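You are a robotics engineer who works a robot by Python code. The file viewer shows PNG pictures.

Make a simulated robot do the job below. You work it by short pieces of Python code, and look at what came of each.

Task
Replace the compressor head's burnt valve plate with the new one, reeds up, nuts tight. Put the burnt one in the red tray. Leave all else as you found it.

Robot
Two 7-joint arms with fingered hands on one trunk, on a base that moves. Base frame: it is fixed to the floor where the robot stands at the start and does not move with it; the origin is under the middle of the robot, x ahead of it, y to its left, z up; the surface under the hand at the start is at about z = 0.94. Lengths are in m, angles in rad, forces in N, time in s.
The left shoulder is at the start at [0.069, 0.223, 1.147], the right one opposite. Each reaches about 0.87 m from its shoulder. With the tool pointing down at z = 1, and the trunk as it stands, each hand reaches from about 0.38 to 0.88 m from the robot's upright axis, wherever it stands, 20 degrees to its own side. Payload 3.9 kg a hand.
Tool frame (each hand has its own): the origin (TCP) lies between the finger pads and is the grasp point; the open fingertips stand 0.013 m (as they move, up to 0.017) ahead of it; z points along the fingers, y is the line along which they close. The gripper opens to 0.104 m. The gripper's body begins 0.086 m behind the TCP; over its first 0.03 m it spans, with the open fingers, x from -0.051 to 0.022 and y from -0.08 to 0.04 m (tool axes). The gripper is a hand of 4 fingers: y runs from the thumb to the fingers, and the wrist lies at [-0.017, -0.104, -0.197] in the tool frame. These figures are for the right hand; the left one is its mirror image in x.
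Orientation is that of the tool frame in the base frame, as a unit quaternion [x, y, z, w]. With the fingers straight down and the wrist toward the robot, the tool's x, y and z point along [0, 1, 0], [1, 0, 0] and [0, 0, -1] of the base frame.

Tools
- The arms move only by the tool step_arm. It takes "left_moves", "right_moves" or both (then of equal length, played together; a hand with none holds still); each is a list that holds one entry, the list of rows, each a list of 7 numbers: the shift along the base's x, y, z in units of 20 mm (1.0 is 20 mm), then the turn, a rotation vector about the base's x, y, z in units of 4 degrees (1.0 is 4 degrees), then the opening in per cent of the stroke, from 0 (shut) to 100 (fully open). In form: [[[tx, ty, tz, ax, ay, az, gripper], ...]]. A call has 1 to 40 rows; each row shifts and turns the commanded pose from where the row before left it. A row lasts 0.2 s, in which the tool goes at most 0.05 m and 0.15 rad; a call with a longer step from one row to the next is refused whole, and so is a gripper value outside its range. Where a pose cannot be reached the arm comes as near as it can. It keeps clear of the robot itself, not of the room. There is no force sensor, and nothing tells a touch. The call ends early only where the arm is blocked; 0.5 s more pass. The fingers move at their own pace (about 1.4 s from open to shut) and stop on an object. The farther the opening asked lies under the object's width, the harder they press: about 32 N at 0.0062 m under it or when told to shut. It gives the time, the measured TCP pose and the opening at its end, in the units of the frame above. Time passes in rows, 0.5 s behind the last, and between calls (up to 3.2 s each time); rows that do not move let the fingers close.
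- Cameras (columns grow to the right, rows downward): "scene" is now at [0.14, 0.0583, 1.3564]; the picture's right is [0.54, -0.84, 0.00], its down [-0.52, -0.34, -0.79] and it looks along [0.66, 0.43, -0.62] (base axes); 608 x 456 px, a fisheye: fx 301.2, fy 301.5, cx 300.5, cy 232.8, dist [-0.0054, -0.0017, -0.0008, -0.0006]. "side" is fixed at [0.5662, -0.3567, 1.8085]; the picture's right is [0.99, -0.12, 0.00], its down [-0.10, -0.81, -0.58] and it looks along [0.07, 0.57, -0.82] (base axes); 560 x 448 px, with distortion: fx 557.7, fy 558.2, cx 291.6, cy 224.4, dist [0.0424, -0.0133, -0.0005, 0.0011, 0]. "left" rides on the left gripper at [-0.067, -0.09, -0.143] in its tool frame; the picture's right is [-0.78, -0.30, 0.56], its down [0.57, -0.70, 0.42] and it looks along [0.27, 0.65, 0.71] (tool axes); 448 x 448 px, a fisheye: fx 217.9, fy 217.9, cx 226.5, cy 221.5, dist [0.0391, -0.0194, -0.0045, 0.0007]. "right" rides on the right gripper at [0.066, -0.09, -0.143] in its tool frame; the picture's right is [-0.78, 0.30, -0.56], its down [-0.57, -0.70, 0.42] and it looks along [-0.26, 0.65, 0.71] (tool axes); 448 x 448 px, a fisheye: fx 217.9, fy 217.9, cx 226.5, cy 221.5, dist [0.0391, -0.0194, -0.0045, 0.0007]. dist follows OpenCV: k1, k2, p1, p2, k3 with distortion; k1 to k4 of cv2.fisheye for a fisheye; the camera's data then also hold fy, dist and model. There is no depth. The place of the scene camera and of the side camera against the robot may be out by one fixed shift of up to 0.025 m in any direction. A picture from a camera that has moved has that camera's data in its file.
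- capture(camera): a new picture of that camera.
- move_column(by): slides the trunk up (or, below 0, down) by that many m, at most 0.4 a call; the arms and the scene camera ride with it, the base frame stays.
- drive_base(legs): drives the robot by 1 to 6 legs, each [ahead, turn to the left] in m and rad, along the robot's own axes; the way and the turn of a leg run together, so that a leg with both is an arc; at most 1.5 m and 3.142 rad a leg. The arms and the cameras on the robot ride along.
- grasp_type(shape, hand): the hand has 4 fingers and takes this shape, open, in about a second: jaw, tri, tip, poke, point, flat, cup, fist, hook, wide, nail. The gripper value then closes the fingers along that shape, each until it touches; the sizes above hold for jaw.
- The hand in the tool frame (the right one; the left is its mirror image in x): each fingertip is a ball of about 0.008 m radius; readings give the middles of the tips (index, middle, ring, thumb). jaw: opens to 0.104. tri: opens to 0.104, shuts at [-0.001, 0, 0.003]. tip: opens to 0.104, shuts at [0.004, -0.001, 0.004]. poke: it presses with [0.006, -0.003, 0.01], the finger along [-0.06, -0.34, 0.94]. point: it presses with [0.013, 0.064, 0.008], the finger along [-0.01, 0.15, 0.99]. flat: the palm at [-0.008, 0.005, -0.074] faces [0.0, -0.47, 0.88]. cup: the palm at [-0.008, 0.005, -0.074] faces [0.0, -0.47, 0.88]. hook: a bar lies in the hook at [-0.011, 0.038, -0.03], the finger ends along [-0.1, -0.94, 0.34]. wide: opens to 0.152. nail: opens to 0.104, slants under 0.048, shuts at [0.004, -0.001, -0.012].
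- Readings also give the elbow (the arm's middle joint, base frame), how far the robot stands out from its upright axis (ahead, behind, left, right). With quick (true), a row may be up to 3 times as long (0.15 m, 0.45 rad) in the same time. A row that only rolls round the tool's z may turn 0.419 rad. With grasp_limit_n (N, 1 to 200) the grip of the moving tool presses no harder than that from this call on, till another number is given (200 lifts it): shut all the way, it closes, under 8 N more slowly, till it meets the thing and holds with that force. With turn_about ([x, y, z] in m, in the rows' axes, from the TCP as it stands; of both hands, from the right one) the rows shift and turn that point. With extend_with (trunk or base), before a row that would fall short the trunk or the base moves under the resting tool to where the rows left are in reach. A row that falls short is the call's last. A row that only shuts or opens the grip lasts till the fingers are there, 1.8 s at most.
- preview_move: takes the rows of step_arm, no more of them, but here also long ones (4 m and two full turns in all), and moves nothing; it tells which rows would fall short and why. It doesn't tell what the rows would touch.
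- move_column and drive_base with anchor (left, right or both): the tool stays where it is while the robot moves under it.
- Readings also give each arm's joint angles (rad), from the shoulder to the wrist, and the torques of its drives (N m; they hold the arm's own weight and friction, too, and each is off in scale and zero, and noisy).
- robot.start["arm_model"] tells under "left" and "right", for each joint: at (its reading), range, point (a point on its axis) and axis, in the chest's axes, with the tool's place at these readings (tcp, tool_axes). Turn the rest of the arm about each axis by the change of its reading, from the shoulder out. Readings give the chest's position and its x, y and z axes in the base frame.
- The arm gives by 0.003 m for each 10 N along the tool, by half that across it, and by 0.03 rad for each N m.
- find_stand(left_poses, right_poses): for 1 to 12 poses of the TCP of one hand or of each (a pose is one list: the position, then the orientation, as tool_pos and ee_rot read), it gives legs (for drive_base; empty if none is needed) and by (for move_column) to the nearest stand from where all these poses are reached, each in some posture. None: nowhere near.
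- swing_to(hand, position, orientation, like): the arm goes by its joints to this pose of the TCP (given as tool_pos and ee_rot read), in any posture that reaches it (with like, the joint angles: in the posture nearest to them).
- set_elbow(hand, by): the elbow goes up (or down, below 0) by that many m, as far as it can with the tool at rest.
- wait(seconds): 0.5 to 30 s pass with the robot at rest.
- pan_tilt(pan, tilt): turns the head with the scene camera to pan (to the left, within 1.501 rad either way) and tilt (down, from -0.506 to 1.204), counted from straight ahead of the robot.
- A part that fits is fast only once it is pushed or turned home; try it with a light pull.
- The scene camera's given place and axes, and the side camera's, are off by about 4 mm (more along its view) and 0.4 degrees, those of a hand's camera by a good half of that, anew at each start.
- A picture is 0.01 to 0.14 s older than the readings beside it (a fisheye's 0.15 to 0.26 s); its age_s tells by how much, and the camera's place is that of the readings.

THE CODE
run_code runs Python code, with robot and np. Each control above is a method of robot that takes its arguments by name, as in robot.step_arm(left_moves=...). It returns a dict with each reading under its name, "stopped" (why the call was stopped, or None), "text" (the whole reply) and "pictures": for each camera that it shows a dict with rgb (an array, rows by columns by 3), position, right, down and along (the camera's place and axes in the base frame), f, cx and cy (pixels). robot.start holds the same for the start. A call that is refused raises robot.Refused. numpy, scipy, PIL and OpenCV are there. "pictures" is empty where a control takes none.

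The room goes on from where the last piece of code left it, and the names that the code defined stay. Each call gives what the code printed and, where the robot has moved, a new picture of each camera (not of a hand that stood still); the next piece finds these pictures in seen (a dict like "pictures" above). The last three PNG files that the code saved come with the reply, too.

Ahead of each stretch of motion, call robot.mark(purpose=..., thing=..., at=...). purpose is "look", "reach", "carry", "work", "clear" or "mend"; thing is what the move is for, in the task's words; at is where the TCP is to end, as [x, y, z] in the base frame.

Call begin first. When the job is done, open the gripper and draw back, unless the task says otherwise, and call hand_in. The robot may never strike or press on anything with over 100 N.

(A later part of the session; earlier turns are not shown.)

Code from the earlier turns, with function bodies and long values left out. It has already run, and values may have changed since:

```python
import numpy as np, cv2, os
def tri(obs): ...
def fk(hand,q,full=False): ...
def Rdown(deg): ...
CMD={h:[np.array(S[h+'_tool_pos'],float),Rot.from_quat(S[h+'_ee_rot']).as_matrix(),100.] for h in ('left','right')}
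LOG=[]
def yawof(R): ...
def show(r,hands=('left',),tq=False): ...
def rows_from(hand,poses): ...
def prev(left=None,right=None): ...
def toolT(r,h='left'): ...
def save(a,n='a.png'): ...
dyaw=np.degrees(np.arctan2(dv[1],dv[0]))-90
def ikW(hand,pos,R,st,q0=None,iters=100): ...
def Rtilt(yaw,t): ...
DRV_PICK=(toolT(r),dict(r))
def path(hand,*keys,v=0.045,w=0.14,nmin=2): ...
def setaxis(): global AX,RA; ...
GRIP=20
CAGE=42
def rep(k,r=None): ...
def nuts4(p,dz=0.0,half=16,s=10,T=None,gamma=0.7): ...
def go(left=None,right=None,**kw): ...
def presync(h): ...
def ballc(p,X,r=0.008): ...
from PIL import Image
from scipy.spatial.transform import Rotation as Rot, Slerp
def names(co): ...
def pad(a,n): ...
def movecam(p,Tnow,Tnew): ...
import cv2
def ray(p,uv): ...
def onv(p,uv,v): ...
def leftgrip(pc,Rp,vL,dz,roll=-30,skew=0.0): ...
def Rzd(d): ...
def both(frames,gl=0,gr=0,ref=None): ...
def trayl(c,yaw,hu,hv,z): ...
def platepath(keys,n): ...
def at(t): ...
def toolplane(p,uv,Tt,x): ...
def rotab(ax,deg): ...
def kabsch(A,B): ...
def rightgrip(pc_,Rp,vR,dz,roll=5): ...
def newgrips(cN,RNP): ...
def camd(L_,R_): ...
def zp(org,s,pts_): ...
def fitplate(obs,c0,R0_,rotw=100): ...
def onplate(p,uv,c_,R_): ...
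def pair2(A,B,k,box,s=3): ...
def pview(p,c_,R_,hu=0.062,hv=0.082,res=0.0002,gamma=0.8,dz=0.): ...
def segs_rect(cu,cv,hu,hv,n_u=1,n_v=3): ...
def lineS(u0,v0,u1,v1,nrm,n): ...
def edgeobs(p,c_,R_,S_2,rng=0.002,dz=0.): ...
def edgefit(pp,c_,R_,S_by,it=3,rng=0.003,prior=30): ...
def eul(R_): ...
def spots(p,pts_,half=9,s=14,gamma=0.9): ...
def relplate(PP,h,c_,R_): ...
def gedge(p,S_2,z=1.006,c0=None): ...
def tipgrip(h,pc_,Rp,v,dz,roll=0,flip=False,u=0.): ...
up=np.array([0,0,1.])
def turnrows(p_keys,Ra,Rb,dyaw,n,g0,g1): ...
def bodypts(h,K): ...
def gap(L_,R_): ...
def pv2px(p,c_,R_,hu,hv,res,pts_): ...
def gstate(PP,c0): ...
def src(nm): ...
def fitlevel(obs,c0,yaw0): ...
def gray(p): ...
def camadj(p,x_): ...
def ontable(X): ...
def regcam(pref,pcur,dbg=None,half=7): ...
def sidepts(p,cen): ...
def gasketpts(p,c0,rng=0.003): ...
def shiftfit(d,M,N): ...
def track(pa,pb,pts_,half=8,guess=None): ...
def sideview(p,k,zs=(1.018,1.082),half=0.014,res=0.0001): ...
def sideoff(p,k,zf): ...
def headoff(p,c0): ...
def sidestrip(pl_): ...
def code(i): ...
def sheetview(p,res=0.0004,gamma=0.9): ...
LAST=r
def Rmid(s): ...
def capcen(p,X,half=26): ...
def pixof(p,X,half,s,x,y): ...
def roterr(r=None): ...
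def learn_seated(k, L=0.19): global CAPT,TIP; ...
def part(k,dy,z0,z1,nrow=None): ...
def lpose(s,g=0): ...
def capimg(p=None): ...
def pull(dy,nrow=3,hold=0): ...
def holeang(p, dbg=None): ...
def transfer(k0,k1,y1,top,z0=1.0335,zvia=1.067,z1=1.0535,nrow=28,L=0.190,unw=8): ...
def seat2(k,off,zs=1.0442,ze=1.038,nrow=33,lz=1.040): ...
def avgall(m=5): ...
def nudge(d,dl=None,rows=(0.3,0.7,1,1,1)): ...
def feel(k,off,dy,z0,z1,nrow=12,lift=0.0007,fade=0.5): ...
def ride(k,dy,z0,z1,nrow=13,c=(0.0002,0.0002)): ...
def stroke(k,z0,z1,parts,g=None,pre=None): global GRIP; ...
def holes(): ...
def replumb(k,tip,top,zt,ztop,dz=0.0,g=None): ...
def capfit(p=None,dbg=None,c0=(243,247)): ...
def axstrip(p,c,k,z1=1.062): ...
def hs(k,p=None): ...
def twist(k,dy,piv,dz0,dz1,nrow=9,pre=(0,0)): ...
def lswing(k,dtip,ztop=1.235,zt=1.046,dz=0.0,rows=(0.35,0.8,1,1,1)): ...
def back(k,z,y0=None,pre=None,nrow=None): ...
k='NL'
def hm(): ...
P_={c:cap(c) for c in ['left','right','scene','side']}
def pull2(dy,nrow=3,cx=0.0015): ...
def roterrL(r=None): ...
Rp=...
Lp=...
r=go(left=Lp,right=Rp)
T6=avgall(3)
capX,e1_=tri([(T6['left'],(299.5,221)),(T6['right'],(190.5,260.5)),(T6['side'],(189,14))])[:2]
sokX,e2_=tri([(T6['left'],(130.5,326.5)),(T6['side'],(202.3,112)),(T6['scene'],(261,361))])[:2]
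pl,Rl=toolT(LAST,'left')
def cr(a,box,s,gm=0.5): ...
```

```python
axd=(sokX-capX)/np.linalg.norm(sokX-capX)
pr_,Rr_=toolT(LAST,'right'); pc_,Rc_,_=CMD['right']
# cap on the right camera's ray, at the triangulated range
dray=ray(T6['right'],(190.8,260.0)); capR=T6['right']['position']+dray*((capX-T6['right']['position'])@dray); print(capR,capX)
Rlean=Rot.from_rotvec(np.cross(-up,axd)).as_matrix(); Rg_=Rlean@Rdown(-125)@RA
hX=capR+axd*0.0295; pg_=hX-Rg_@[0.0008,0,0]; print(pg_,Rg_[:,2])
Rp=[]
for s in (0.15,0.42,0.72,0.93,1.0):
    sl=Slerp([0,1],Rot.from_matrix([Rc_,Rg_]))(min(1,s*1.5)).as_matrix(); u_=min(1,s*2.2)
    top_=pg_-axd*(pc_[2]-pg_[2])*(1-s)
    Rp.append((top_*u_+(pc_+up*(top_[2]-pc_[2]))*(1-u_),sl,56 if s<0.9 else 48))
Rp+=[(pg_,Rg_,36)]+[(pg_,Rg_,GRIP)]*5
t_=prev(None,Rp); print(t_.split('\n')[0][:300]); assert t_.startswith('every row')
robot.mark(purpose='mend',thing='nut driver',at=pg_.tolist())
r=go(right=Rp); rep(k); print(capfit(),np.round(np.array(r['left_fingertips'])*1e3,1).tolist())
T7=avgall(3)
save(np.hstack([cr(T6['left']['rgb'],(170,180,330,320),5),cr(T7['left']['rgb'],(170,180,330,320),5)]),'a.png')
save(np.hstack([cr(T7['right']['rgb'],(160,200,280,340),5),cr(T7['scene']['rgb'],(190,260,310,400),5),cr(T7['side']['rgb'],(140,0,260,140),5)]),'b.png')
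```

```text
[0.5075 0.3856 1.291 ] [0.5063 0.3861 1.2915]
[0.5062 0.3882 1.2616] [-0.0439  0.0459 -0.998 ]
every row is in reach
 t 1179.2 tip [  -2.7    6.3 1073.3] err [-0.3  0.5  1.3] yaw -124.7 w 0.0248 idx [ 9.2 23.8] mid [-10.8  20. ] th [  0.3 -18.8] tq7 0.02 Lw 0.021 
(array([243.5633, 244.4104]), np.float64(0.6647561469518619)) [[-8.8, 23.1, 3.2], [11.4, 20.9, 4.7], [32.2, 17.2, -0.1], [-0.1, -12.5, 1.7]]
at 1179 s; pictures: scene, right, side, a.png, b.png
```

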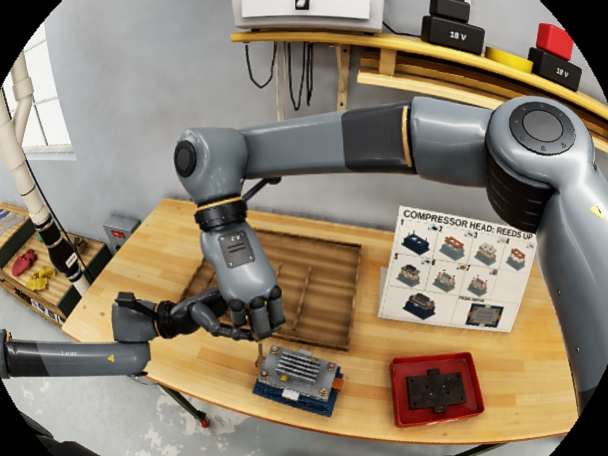

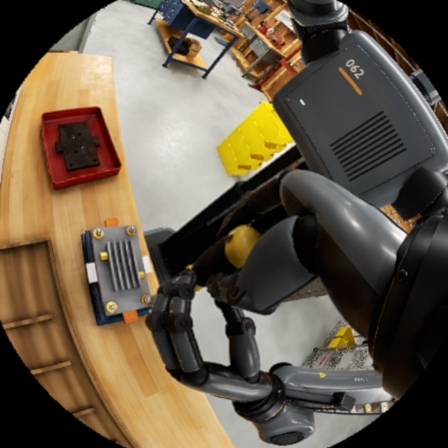

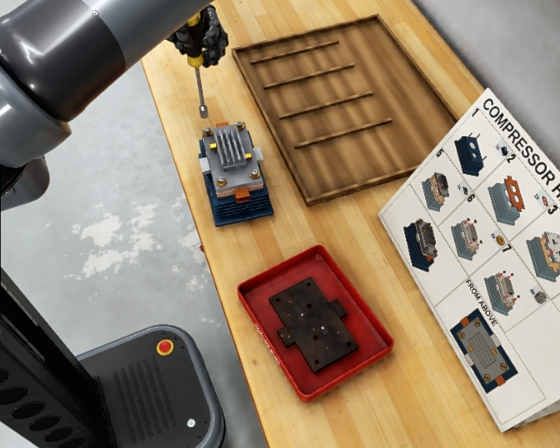

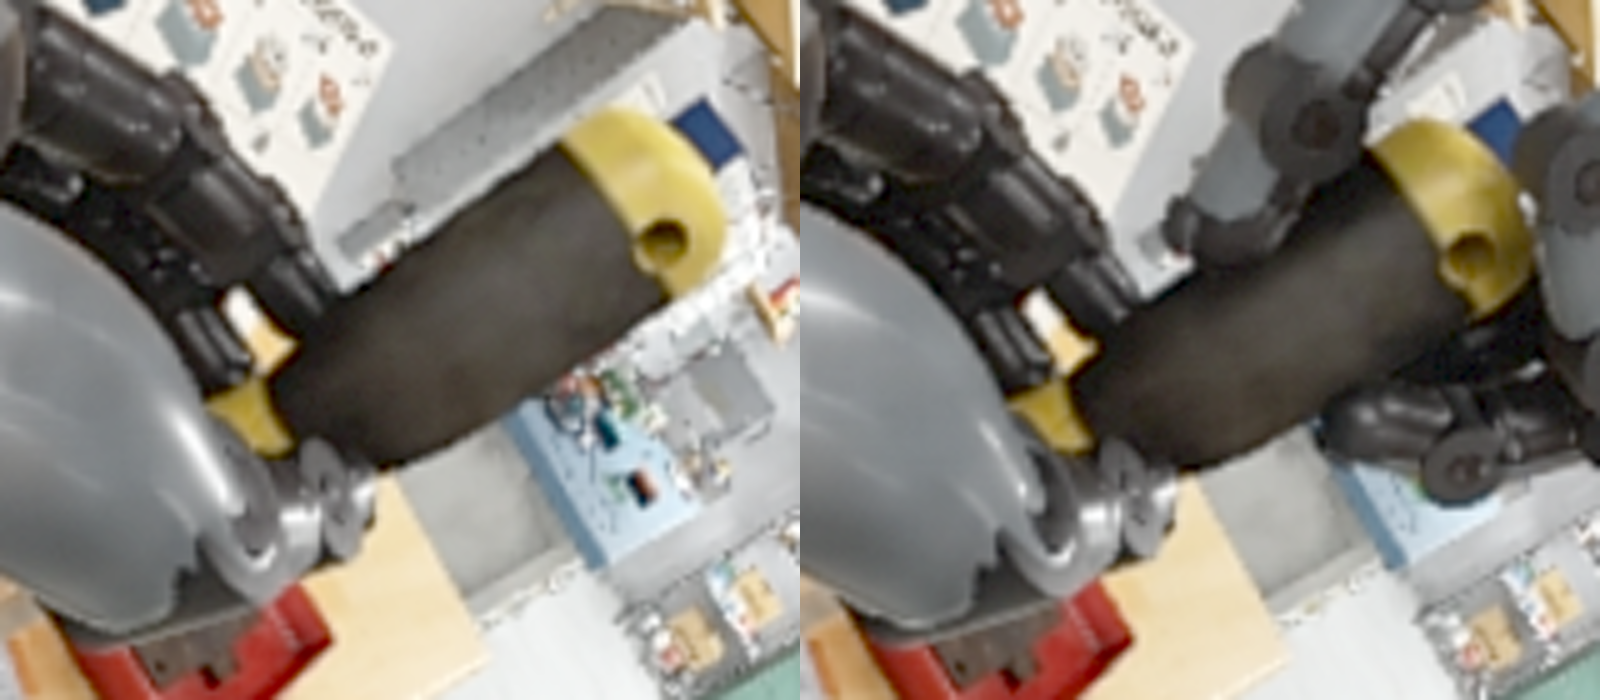

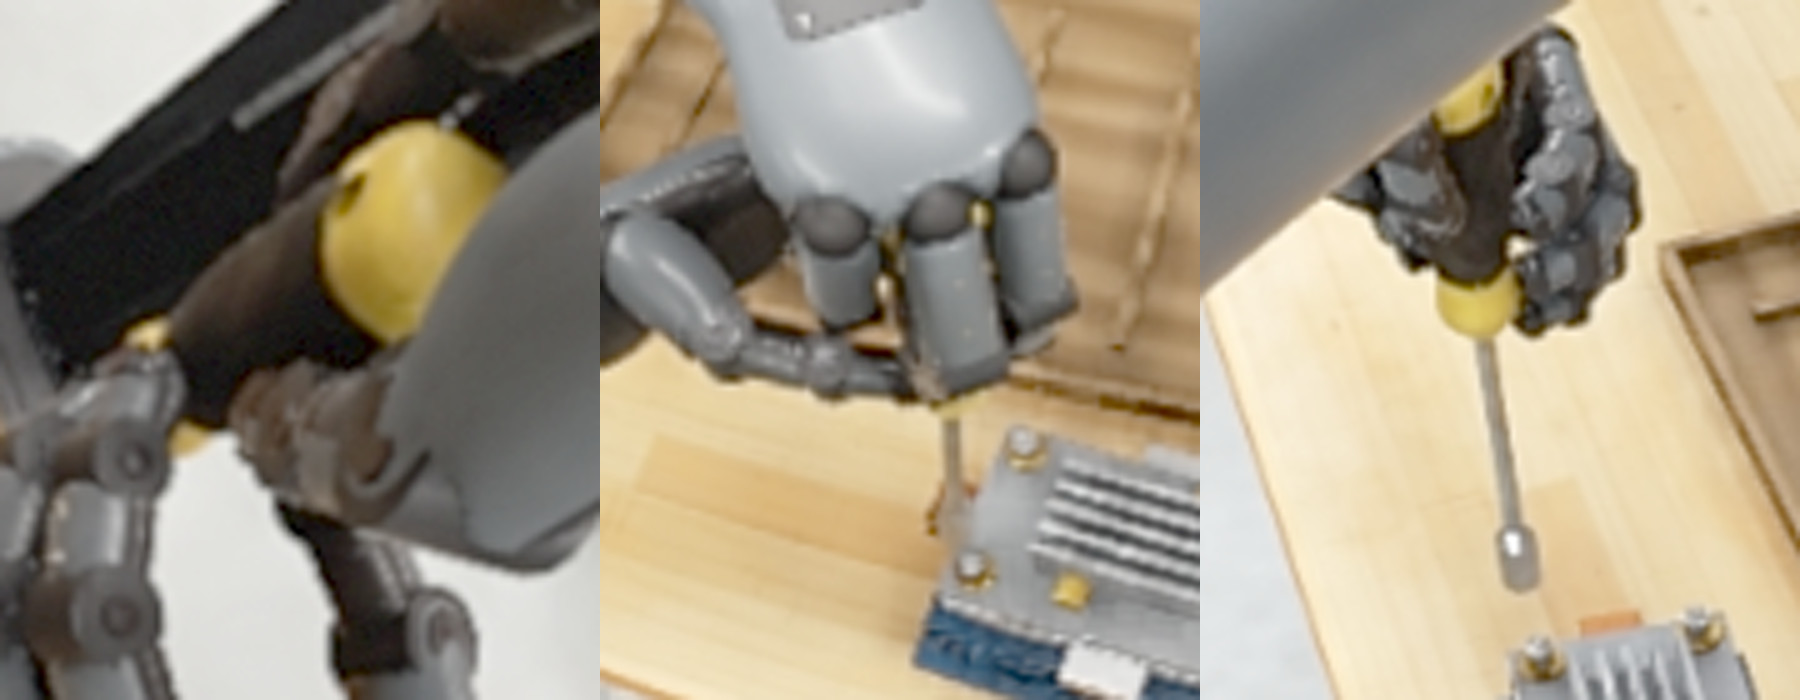

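```python
plc,Rlc,_=CMD['left']; Rl2=Rot.from_rotvec(np.cross(Rlc[:,0],axd)).as_matrix()@Rlc; pl2=plc+Rlc@[-0.001,0.0045,0.0080]
Rh=Slerp([0,1],Rot.from_matrix([Rlc,Rl2]))(0.6).as_matrix()
Lp=[(plc,Rlc,CAGE),(plc+(pl2-plc)*0.6,Rh,CAGE),(pl2,Rl2,CAGE),(pl2,Rl2,CAGE-10),(pl2,Rl2,0),(pl2,Rl2,0),(pl2,Rl2,0)]
t_=prev(Lp,None); print(t_.split('\n')[0][:300]); assert t_.startswith('every row')
robot.mark(purpose='mend',thing='nut driver',at=pl2.tolist())
r=go(left=Lp); rep(k); print(capfit(),np.round(np.array(r['left_fingertips'])*1e3,1).tolist())
T7=avgall(3)
save(np.hstack([cr(P_['left']['rgb'],(170,180,330,320),5),cr(T7['left']['rgb'],(170,180,330,320),5)]),'a.png')
save(np.hstack([cr(T7['right']['rgb'],(160,200,280,340),5),cr(T7['scene']['rgb'],(190,260,310,400),5),cr(T7['side']['rgb'],(140,0,260,140),5)]),'b.png')
```

```text
every row is in reach
 t 1183.3 tip [  -3.     6.1 1072.9] err [-0.5  0.3  0.9] yaw -124.6 w 0.0249 idx [ 9.5 22.1] mid [-11.9  20. ] th [ -0.6 -19.4] tq7 0.09 Lw 0.0215 
(array([243.2515, 244.7269]), np.float64(0.49660884681175704)) [[-8.3, 16.8, 2.6], [11.4, 15.5, 4.5], [31.0, 13.2, 0.0], [-0.4, -20.1, 1.8]]
at 1183 s; pictures: scene, left, side, a.png, b.png
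```

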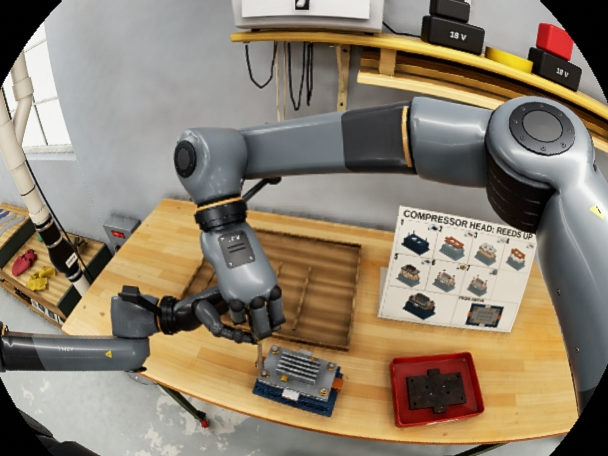

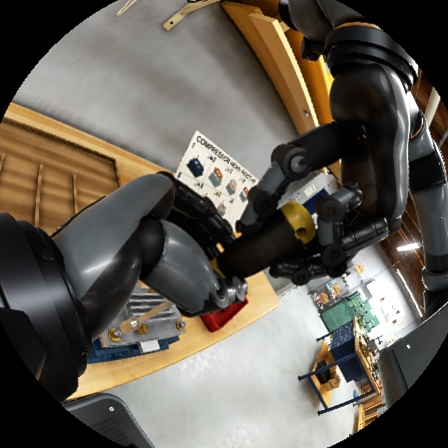

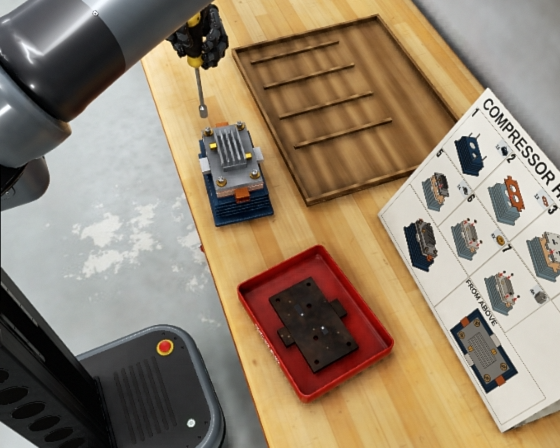

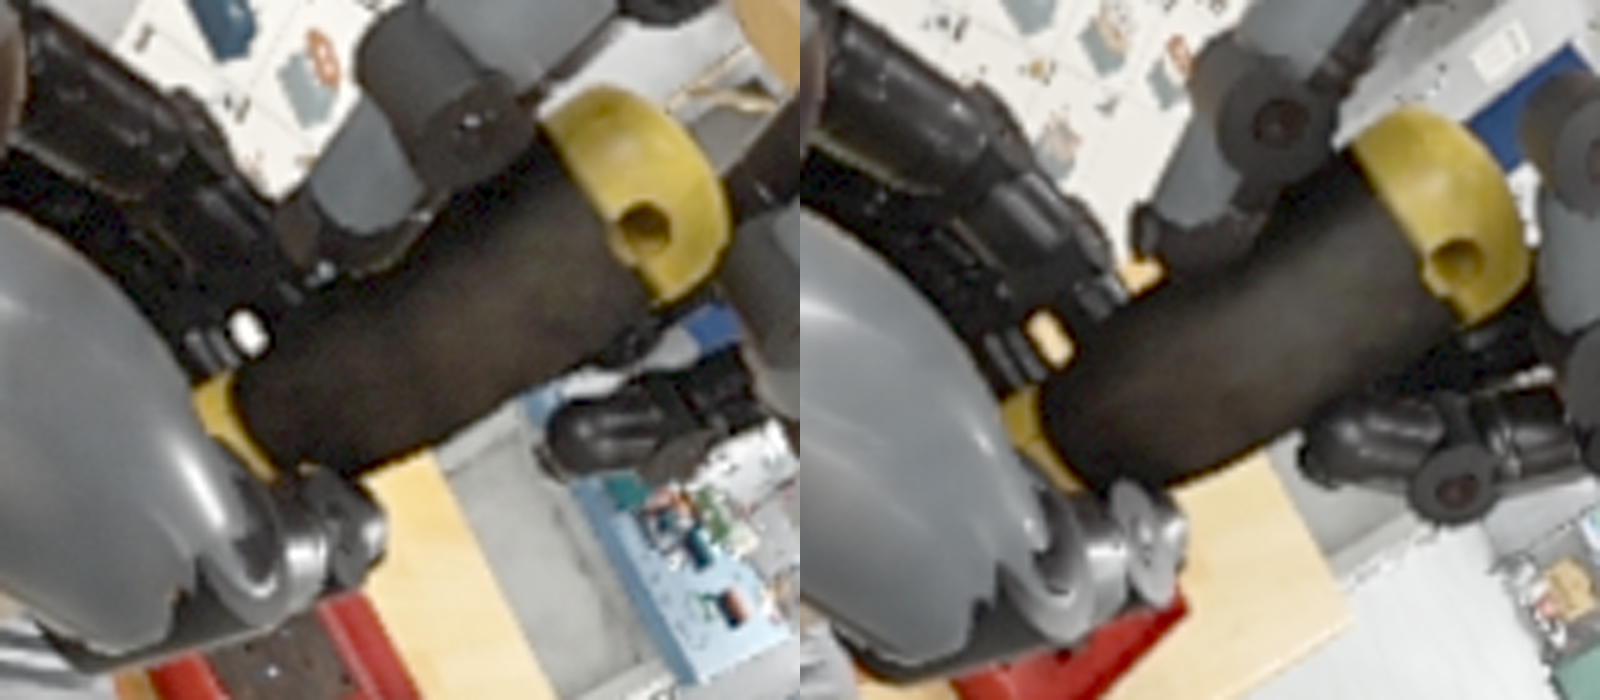

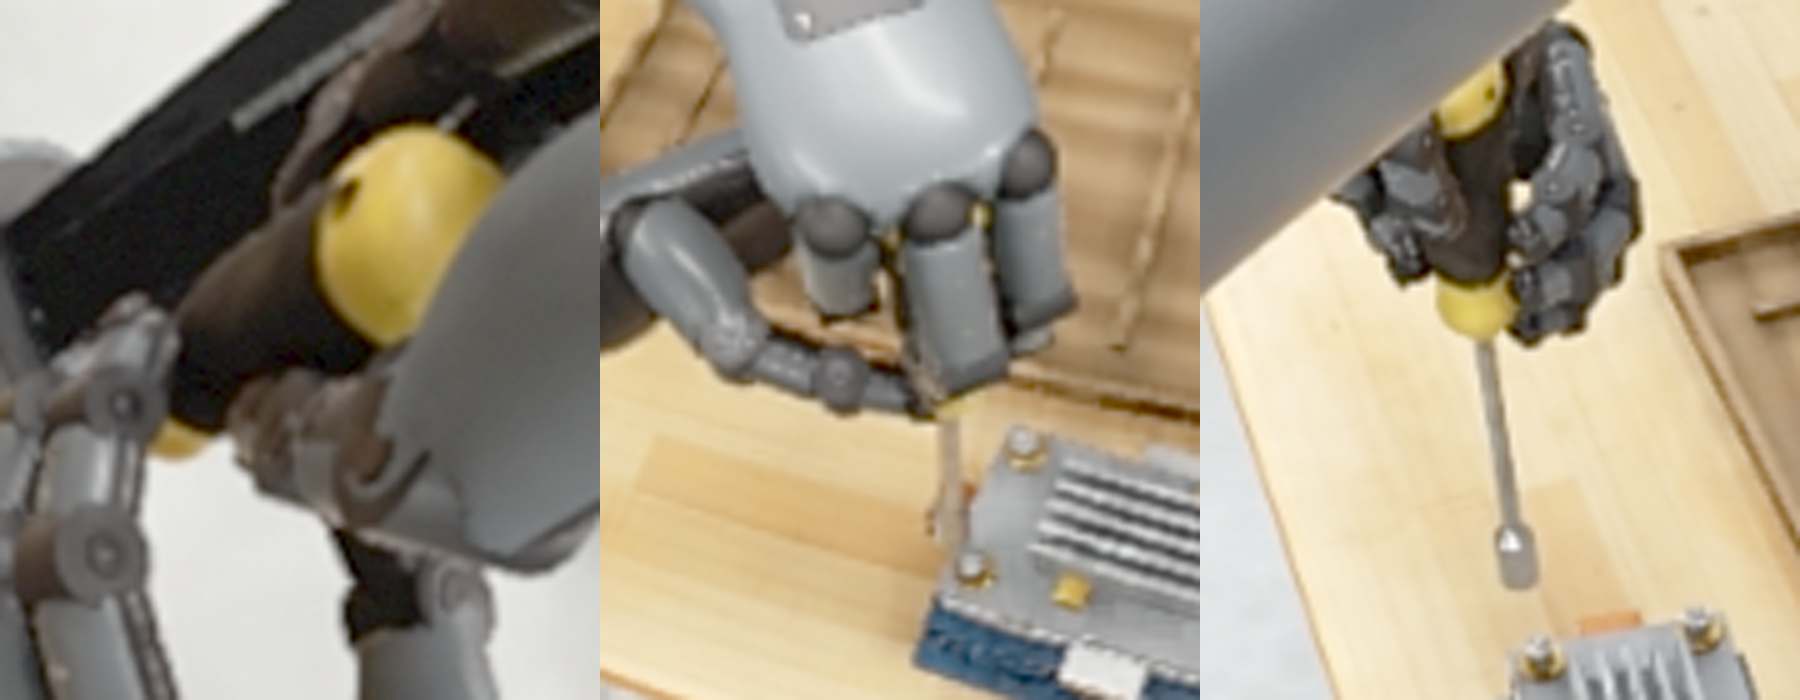

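```python
print(src('spline')); print(src('pad'))
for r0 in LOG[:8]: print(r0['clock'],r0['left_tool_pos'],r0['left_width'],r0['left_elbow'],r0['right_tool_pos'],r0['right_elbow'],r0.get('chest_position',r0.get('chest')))
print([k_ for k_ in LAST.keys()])
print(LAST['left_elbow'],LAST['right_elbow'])
RFIN=Rtilt(dyaw,8); plc,Rlc,_=CMD['left']; p,R,g=CMD['right']
sl=Slerp([0,1],Rot.from_matrix([Rlc,RFIN]))
LK=path('left',(np.array([0.515,0.44,1.25]),sl(0.16).as_matrix(),0),(np.array([0.62,0.54,1.305]),sl(0.58).as_matrix(),0),(np.array([0.79,0.55,1.325]),RFIN,0),v=0.042,w=0.12)
ax_=-R[:,2]
R_open=[(p,R,40),(p+ax_*0.003,R,58),(p+ax_*0.022,R,60),(p+ax_*0.052,R,60)]
sv=CMD['right']; CMD['right']=list(R_open[-1])
RK=path('right',(np.array([0.512,0.35,1.365]),Rdown(-112),60),(np.array([0.53,0.17,1.41]),Rdown(-55),60),(np.array([0.54,0.0,1.42]),Rdown(15),60),v=0.045,w=0.145)
CMD['right']=sv
Rp=R_open+RK; Lp=[tuple(CMD['left'])]*5+LK
m=max(len(Rp),len(Lp)); Rp+=[Rp[-1]]*(m-len(Rp)); Lp+=[Lp[-1]]*(m-len(Lp)); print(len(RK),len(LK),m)
for a,b in zip(Lp,Rp):
    cp_=a[0]+a[1]@[-0.078,0,0.003]; tp_=a[0]+a[1]@[0.152,0,0.003]
    print(np.round(a[0],3),np.round(cp_,3),np.round(tp_,3),np.round(b[0],3),round(yawof(b[1])))
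t_=prev(Lp,Rp); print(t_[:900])
```

```text
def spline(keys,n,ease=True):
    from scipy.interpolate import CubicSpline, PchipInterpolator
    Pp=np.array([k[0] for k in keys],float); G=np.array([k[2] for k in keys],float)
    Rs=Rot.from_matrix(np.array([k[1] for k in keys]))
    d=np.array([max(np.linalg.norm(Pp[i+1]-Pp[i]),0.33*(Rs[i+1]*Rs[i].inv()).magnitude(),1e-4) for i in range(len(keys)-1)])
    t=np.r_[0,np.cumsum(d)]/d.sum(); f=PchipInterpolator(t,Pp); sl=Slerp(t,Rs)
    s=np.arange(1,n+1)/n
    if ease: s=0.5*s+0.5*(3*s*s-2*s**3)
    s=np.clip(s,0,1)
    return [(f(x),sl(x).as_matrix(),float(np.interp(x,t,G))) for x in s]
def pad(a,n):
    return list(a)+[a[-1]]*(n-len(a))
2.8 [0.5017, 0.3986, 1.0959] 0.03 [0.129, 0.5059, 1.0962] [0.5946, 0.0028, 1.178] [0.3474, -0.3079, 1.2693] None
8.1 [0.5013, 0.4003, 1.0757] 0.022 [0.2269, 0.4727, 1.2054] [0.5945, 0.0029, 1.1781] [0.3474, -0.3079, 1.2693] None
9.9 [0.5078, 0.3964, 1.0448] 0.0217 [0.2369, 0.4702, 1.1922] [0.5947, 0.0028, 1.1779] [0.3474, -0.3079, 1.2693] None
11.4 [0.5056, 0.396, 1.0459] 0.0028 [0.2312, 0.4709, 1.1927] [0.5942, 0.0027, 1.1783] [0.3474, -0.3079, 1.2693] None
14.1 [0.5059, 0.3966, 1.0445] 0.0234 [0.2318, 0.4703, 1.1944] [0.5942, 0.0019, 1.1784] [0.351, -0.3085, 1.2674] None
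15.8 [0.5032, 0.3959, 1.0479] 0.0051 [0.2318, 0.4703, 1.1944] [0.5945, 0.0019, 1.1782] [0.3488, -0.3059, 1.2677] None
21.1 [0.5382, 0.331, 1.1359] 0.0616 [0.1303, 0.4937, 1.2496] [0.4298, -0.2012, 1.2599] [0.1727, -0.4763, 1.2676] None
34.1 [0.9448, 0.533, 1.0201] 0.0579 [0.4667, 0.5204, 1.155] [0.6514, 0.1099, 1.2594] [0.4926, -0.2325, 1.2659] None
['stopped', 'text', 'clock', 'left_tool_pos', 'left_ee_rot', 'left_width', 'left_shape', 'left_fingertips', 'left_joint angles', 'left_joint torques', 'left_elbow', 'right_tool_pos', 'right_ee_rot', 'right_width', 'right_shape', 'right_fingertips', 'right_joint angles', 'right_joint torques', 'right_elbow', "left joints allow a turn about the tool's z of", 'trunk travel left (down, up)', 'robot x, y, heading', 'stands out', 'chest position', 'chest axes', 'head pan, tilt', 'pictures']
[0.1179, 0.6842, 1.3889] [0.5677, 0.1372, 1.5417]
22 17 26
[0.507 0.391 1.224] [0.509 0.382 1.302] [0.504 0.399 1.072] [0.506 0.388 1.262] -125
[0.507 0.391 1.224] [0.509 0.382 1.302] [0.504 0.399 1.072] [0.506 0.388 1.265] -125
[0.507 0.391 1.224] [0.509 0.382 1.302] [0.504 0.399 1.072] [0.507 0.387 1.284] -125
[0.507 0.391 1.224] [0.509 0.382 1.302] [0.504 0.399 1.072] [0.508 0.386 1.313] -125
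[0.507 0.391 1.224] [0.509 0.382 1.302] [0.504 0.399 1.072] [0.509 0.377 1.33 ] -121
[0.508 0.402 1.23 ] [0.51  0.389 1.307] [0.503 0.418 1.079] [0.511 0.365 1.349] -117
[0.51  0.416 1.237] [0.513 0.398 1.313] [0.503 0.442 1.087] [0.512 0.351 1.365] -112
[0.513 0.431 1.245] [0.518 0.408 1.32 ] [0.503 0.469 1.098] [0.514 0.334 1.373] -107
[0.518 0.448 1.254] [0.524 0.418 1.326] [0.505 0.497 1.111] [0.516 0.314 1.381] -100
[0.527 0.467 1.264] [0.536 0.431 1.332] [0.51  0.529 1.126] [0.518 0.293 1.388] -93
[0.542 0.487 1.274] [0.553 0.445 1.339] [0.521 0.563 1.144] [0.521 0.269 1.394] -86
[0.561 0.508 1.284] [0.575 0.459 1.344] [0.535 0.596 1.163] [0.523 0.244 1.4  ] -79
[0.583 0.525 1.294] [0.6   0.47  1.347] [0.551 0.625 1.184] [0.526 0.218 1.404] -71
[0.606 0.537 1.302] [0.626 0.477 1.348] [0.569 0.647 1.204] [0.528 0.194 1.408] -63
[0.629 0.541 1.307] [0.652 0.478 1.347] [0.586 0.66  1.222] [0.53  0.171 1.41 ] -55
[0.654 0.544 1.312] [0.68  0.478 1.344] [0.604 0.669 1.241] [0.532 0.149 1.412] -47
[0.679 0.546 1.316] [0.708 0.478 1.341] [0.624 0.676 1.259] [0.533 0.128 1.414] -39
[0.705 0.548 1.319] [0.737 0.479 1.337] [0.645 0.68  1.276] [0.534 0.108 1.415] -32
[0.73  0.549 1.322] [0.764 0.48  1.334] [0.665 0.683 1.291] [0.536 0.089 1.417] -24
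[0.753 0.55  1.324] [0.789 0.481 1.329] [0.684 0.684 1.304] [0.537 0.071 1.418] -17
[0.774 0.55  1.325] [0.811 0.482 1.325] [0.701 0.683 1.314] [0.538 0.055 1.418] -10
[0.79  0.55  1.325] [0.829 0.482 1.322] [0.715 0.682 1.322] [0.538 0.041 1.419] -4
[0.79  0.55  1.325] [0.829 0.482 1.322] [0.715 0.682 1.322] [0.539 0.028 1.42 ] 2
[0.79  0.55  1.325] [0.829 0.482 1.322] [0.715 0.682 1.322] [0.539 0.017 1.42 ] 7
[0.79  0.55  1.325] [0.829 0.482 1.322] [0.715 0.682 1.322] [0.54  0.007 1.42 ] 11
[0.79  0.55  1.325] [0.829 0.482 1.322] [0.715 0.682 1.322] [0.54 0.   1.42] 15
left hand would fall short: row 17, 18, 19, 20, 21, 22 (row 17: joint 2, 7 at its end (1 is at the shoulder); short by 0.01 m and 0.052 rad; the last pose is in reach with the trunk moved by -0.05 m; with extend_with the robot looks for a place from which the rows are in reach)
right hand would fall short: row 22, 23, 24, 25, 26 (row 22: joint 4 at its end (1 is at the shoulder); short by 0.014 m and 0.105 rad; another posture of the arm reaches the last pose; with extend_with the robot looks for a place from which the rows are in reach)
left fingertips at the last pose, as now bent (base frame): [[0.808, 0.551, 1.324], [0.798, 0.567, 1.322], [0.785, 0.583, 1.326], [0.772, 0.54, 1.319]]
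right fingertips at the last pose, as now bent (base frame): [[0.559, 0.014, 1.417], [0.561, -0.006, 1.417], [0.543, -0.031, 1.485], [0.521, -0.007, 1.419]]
at 1183 s; pictures: scene, side
```

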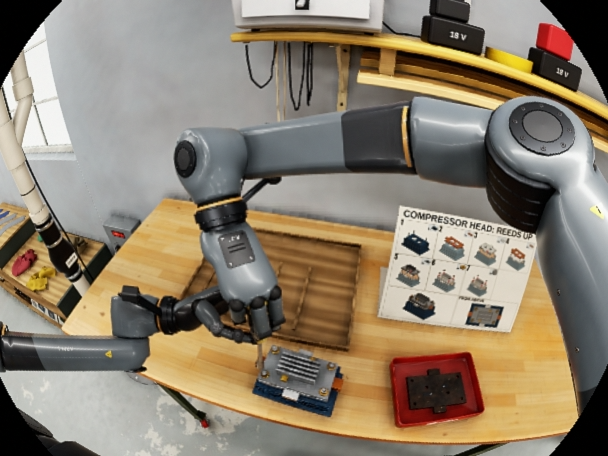

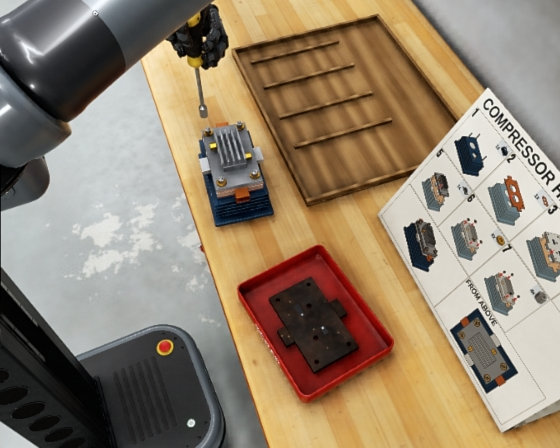

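```python
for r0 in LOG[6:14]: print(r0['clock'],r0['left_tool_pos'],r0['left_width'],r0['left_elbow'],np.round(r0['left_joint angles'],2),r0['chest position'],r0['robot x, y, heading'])
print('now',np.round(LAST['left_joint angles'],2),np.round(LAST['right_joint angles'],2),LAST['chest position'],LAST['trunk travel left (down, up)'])
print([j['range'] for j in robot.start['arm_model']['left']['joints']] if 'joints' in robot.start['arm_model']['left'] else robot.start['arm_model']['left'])
print(src('prev'))
```

```text
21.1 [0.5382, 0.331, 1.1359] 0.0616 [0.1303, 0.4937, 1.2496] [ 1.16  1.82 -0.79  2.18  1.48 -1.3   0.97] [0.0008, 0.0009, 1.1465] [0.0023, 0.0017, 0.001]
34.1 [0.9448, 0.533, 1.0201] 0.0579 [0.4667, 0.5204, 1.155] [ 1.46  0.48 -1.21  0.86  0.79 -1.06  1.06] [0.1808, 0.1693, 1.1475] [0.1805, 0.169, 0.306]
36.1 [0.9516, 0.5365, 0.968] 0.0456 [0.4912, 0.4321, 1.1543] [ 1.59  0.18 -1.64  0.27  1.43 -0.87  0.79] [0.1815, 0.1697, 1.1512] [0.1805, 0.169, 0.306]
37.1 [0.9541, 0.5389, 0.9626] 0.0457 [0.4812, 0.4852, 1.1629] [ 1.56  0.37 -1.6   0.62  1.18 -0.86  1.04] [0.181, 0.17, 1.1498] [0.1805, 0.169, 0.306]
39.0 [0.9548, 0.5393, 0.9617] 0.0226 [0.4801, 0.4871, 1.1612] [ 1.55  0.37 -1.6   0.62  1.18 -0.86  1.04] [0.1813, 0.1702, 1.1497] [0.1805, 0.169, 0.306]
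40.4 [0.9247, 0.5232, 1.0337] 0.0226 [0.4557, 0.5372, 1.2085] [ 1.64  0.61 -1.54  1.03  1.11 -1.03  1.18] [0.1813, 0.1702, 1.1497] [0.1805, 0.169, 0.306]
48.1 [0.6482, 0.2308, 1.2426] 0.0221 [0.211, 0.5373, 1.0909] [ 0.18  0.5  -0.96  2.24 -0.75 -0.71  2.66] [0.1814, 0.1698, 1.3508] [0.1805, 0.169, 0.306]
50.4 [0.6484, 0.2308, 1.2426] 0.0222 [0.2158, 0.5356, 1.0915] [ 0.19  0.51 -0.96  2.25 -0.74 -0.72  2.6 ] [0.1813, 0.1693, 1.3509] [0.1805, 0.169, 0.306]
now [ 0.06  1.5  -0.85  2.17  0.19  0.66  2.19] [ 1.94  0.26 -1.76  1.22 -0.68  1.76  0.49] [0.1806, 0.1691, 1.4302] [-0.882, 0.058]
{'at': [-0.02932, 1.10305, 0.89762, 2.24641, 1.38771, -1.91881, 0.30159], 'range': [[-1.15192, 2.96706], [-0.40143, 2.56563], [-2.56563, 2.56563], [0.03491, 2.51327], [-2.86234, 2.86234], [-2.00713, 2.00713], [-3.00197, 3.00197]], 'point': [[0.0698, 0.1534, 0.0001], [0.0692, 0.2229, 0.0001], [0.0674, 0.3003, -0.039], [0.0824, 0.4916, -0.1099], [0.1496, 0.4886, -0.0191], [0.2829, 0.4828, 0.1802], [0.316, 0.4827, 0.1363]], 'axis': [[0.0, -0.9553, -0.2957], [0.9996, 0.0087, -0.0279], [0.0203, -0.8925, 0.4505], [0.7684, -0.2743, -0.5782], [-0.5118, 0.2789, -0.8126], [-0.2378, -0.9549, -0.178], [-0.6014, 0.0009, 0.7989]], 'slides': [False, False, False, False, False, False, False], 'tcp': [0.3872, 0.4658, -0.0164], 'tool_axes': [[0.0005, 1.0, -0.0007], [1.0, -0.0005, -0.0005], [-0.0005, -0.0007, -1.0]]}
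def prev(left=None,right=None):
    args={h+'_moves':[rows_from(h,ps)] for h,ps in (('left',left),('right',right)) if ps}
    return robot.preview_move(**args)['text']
at 1183 s; pictures: none, as the robot has not moved
```

```python
print(src('fk')); print(src('ikW')); print(src('ik')); print(src('stand_T'))
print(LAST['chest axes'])
```

```text
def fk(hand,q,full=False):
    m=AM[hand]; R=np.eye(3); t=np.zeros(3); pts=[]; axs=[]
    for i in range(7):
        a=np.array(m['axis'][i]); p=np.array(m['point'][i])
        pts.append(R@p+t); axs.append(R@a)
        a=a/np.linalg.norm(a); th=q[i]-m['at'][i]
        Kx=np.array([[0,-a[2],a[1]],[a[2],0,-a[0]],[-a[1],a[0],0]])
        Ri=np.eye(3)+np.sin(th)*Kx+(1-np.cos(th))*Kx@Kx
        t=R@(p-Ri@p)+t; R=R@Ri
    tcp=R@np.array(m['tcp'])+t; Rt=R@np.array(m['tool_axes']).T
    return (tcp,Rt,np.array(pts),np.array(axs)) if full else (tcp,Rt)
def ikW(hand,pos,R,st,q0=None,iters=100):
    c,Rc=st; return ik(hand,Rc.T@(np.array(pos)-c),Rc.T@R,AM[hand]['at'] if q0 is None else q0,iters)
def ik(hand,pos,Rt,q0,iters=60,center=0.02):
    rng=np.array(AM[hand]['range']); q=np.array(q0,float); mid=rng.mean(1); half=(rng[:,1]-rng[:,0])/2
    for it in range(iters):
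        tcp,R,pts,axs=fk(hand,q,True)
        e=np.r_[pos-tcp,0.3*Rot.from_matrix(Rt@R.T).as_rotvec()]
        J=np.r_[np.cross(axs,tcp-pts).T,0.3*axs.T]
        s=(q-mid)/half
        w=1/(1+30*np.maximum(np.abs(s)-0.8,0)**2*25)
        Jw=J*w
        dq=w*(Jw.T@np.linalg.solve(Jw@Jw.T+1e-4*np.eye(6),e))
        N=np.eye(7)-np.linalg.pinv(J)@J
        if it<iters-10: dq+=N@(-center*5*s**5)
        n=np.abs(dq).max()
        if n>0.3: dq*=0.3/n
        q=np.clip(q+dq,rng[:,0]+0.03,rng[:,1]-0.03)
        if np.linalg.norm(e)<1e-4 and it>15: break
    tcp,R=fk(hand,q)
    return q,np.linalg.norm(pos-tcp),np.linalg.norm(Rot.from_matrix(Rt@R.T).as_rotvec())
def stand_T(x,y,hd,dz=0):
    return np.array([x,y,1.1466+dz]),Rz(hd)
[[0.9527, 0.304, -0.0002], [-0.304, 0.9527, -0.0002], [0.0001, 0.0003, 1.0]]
at 1183 s; pictures: none, as the robot has not moved
```

```python
stN=(np.array(LAST['chest position']),np.array(LAST['chest axes']).T)
def fkW(h,q,st=stN):
    t,R_,pts_,ax__=fk(h,q,True); return st[0]+st[1]@t,st[1]@R_,(st[1]@pts_.T).T+st[0]
q0=np.array(LAST['left_joint angles']); print(fkW('left',q0)[0],CMD['left'][0])
pH=np.array([0.84,0.53,1.315])
qH,e1_,e2_=ikW('left',pH,RFIN,stN,q0=[1.6,0.7,-1.5,1.2,1.1,-1.05,1.15]); print(np.round(qH,2),e1_,e2_)
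for s in np.linspace(0,1,11):
    p_,R_,pts_=fkW('left',q0+(qH-q0)*s); print(round(s,1),np.round(p_,3),'tip',np.round(p_+R_@[0.152,0,0.003],3),'cap',np.round(p_+R_@[-0.078,0,0],3),'el',np.round(pts_[3],3),'z',np.round(R_[:,2],2))
```

```text
[0.5058 0.3899 1.2245] [0.5074 0.3907 1.224 ]
[ 1.56  0.95 -1.46  1.57  0.97 -1.16  1.35] 7.824809884829016e-07 1.675456330254079e-06
0.0 [0.506 0.39  1.224] tip [0.502 0.398 1.073] cap [0.508 0.384 1.302] el [0.119 0.684 1.389] z [-0.06 -1.   -0.07]
0.1 [0.566 0.41  1.21 ] tip [0.564 0.437 1.061] cap [0.566 0.394 1.287] el [0.142 0.687 1.378] z [ 0.07 -0.98 -0.2 ]
0.2 [0.622 0.43  1.201] tip [0.618 0.476 1.056] cap [0.624 0.404 1.274] el [0.169 0.688 1.371] z [ 0.18 -0.93 -0.32]
0.3 [0.673 0.448 1.195] tip [0.664 0.513 1.058] cap [0.678 0.414 1.265] el [0.199 0.688 1.368] z [ 0.27 -0.86 -0.44]
0.4 [0.719 0.465 1.194] tip [0.701 0.547 1.067] cap [0.728 0.422 1.258] el [0.231 0.686 1.371] z [ 0.32 -0.76 -0.56]
0.5 [0.758 0.48  1.197] tip [0.73  0.577 1.083] cap [0.772 0.429 1.254] el [0.263 0.682 1.379] z [ 0.35 -0.66 -0.67]
0.6 [0.79  0.492 1.206] tip [0.752 0.603 1.109] cap [0.81  0.435 1.255] el [0.295 0.675 1.393] z [ 0.35 -0.53 -0.77]
0.7 [0.815 0.504 1.221] tip [0.766 0.625 1.144] cap [0.84  0.441 1.26 ] el [0.325 0.665 1.412] z [ 0.32 -0.4  -0.86]
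0.8 [0.831 0.514 1.244] tip [0.773 0.643 1.19 ] cap [0.862 0.447 1.271] el [0.352 0.652 1.435] z [ 0.27 -0.25 -0.93]
0.9 [0.84  0.523 1.275] tip [0.773 0.656 1.246] cap [0.875 0.454 1.289] el [0.375 0.635 1.463] z [ 0.2  -0.09 -0.98]
1.0 [0.84  0.53  1.315] tip [0.765 0.662 1.312] cap [0.879 0.462 1.315] el [0.393 0.616 1.495] z [ 0.12  0.07 -0.99]
at 1183 s; pictures: none, as the robot has not moved
```

```python
def mkL(n=20,lift=0.075):
    plc,Rlc,_=CMD['left']; pa,Ra,_=fkW('left',q0); out=[]
    for i in range(1,n+1):
        s=i/n; s=0.45*s+0.55*(3*s*s-2*s**3)
        p_,R_,_=fkW('left',q0+(qH-q0)*s)
        bump=lift*(1-np.exp(-s/0.16))*(1-s**2.5)
        dR=Rot.from_rotvec(Rot.from_matrix(Rlc@Ra.T).as_rotvec()*(1-s)).as_matrix()
        out.append((p_+(plc-pa)*(1-s)+up*bump,dR@R_,0))
    return out
LK=mkL(20)
sv=CMD['right']; CMD['right']=list(R_open[-1])
RK=path('right',(np.array([0.515,0.35,1.37]),Rdown(-113),60),(np.array([0.57,0.16,1.42]),Rdown(-62),60),(np.array([0.63,-0.05,1.43]),Rdown(-12),60),v=0.045,w=0.145)
CMD['right']=sv
Rp=R_open+RK; Lp=[tuple(CMD['left'])]*6+LK
m=max(len(Rp),len(Lp)); Rp=pad(Rp,m); Lp=pad(Lp,m); print(len(RK),len(LK),m)
for a,b in zip(Lp,Rp):
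    cp_=a[0]+a[1]@[-0.078,0,0.003]; tp_=a[0]+a[1]@[0.152,0,0.003]
    print(np.round(a[0],3),np.round(cp_,3),np.round(tp_,3),np.round(b[0],3),round(yawof(b[1])),round(np.linalg.norm(cp_-b[0]),3))
rw=np.array(rows_from('left',Lp)); print(np.linalg.norm(rw[:,:3],axis=1).max()*0.02,np.radians(np.linalg.norm(rw[:,3:6],axis=1).max()*4))
t_=prev(Lp,Rp); print(t_[:900])
```

```text
18 20 26
[0.507 0.391 1.224] [0.509 0.382 1.302] [0.504 0.399 1.072] [0.506 0.388 1.262] -125 0.041
[0.507 0.391 1.224] [0.509 0.382 1.302] [0.504 0.399 1.072] [0.506 0.388 1.265] -125 0.038
[0.507 0.391 1.224] [0.509 0.382 1.302] [0.504 0.399 1.072] [0.507 0.387 1.284] -125 0.019
[0.507 0.391 1.224] [0.509 0.382 1.302] [0.504 0.399 1.072] [0.508 0.386 1.313] -125 0.013
[0.507 0.391 1.224] [0.509 0.382 1.302] [0.504 0.399 1.072] [0.51  0.376 1.333] -121 0.032
[0.507 0.391 1.224] [0.509 0.382 1.302] [0.504 0.399 1.072] [0.512 0.363 1.356] -117 0.058
[0.523 0.396 1.231] [0.525 0.384 1.309] [0.521 0.409 1.08 ] [0.516 0.346 1.372] -112 0.075
[0.544 0.403 1.239] [0.545 0.388 1.315] [0.542 0.422 1.088] [0.521 0.326 1.382] -106 0.094
[0.568 0.411 1.245] [0.569 0.392 1.321] [0.566 0.438 1.095] [0.527 0.303 1.392] -99 0.122
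[0.594 0.42  1.25 ] [0.595 0.397 1.324] [0.592 0.457 1.102] [0.534 0.276 1.4  ] -92 0.155
[0.622 0.43  1.253] [0.625 0.402 1.326] [0.619 0.476 1.108] [0.543 0.248 1.407] -84 0.193
[0.651 0.44  1.254] [0.655 0.407 1.325] [0.645 0.497 1.113] [0.553 0.218 1.413] -77 0.233
[0.68  0.451 1.255] [0.686 0.413 1.323] [0.67  0.518 1.119] [0.562 0.187 1.417] -69 0.275
[0.708 0.461 1.255] [0.717 0.418 1.32 ] [0.693 0.539 1.125] [0.571 0.156 1.42 ] -61 0.317
[0.734 0.471 1.255] [0.747 0.423 1.315] [0.713 0.558 1.133] [0.58  0.125 1.423] -53 0.358
[0.758 0.48  1.256] [0.774 0.427 1.311] [0.731 0.577 1.142] [0.589 0.094 1.425] -46 0.398
[0.78  0.488 1.257] [0.799 0.431 1.307] [0.745 0.594 1.154] [0.597 0.064 1.427] -38 0.436
[0.798 0.496 1.26 ] [0.82  0.435 1.303] [0.756 0.609 1.168] [0.606 0.036 1.428] -32 0.47
[0.812 0.503 1.264] [0.838 0.439 1.301] [0.765 0.623 1.184] [0.613 0.01  1.429] -26 0.501
[0.824 0.509 1.269] [0.853 0.443 1.3  ] [0.77  0.634 1.202] [ 0.62  -0.014  1.43 ] -20 0.529
[0.832 0.514 1.276] [0.863 0.447 1.3  ] [0.773 0.643 1.222] [ 0.625 -0.034  1.43 ] -16 0.552
[0.837 0.519 1.284] [0.871 0.45  1.301] [0.774 0.65  1.243] [ 0.63 -0.05  1.43] -12 0.57
[0.84  0.523 1.292] [0.876 0.454 1.303] [0.773 0.656 1.263] [ 0.63 -0.05  1.43] -12 0.575
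[0.841 0.526 1.301] [0.878 0.457 1.306] [0.771 0.659 1.282] [ 0.63 -0.05  1.43] -12 0.578
[0.841 0.528 1.308] [0.879 0.46  1.309] [0.768 0.661 1.298] [ 0.63 -0.05  1.43] -12 0.58
[0.84  0.53  1.315] [0.879 0.462 1.312] [0.765 0.662 1.312] [ 0.63 -0.05  1.43] -12 0.582
0.03088672477993353 0.10286934690932592
every row is in reach
left fingertips at the last pose, as now bent (base frame): [[0.858, 0.531, 1.314], [0.848, 0.547, 1.313], [0.835, 0.563, 1.316], [0.822, 0.52, 1.31]]
right fingertips at the last pose, as now bent (base frame): [[0.653, -0.046, 1.427], [0.646, -0.065, 1.427], [0.619, -0.079, 1.495], [0.61, -0.047, 1.429]]
at 1183 s; pictures: scene, side
```

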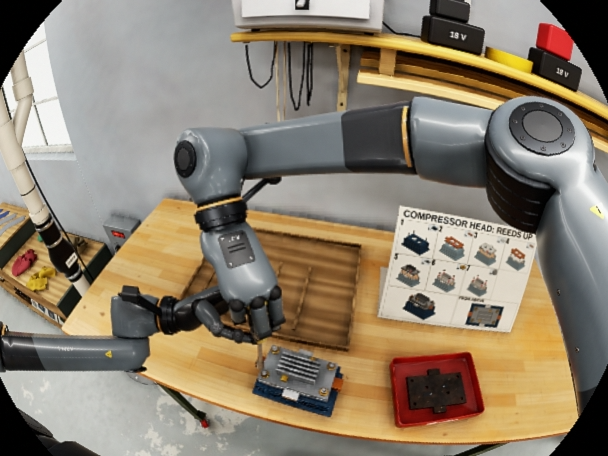

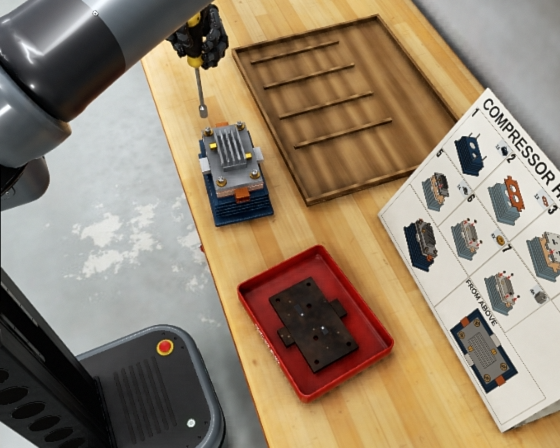

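```python
def plane(p,uvs):
    D=np.array([ray(p,u) for u in uvs]); n_=np.linalg.svd(D)[2][-1]; return n_,n_@p['position']
n1,d1=plane(T6['scene'],[(233,38),(400,45),(470,57),(590,92)]); n2,d2=plane(T6['left'],[(299,15),(314,80),(322,130),(328,180)])
for y_ in (0.0,0.3,0.55,0.8):
    print(np.linalg.solve(np.array([n1,n2,[0,1,0]]),[d1,d2,y_]))
print(np.degrees(np.arccos(abs(n1@n2))))
```

```text
[1.0043 0.     1.599 ]
[0.9136 0.3    1.5896]
[0.838  0.55   1.5818]
[0.7624 0.8    1.5741]
39.10054133357407
at 1183 s; pictures: none, as the robot has not moved
```

```python
pH=np.array([0.785,0.52,1.295])
qH,e1_,e2_=ikW('left',pH,RFIN,stN,q0=qH); print(np.round(qH,2),e1_,e2_)
LK=mkL(18,lift=0.07)
R_open=[(p,R,40),(p+ax_*0.003,R,58),(p+ax_*0.024,R,60),(p+ax_*0.060,R,60)]
p,R,g=CMD['right']; ax_=-R[:,2]
R_open=[(p,R,40),(p+ax_*0.003,R,58),(p+ax_*0.024,R,60),(p+ax_*0.060,R,60)]
sv=CMD['right']; CMD['right']=list(R_open[-1])
RK=path('right',(np.array([0.515,0.35,1.375]),Rdown(-113),60),(np.array([0.57,0.16,1.42]),Rdown(-62),60),(np.array([0.63,-0.05,1.43]),Rdown(-12),60),v=0.045,w=0.145)
CMD['right']=sv
Rp=R_open+RK; Lp=[tuple(CMD['left'])]*6+LK
m=max(len(Rp),len(Lp)); Rp=pad(Rp,m); Lp=pad(Lp,m); print(m,min((a[0]+a[1]@[0.152,0,0.003])[2] for a in Lp[7:]),np.round([b[0] for b in Rp[:7]],3))
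t_=prev(Lp,Rp); print(t_[:300]); assert t_.startswith('every row')
robot.mark(purpose='carry',thing='nut driver',at=Lp[-1][0].tolist())
r=go(left=Lp,right=Rp); show(r,('left','right')); print(np.round(np.array(r['left_fingertips'])*1e3,1).tolist())
print(r['left_elbow'],r['right_elbow'],np.round(r['left_joint angles'],2),np.round(r['right_joint angles'],2),r['chest position'])
```

```text
[ 1.49  1.09 -1.44  1.84  0.89 -1.22  1.47] 4.342889966095124e-07 9.70203189958144e-07
24 1.0902218091752713 [[0.506 0.388 1.262]
 [0.506 0.388 1.265]
 [0.507 0.387 1.286]
 [0.509 0.385 1.321]
 [0.51  0.376 1.34 ]
 [0.513 0.363 1.362]
 [0.516 0.346 1.377]]
every row is in reach
left fingertips at the last pose, as now bent (base frame): [[0.803, 0.522, 1.294], [0.793, 0.538, 1.293], [0.78, 0.553, 1.296], [0.767, 0.51, 1.29]]
right fingertips at the last pose, as now bent (base frame): [[0.653, -0.046, 1.427], [0.646, -0.065, 1.427], [0.619, -0.079, 1.
left pos [0.7846 0.5206 1.2946] err mm [-0.4  0.6 -0.4] yaw 29.8 rot err [-0.14  0.07  0.2 ] w 0.0184 t 1189.4 stop None
right pos [ 0.6287 -0.0492  1.4309] err mm [-1.3  0.8  0.9] yaw -12.0 rot err [ 0.32 -0.03 -0.02] w 0.0598 t 1189.4 stop None
[[-7.8, 16.7, 3.4], [11.0, 15.7, 3.9], [29.5, 11.6, -0.1], [-0.4, -20.1, 1.8]]
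[0.3573, 0.5971, 1.6014] [0.3579, -0.2951, 1.465] [ 2.06  1.04 -2.15  1.87  1.09 -0.87  1.71] [ 2.5   2.33 -1.81  2.32 -1.67  1.77 -2.25] [0.1809, 0.1689, 1.4297]
at 1189 s; pictures: scene, right, left, side
```

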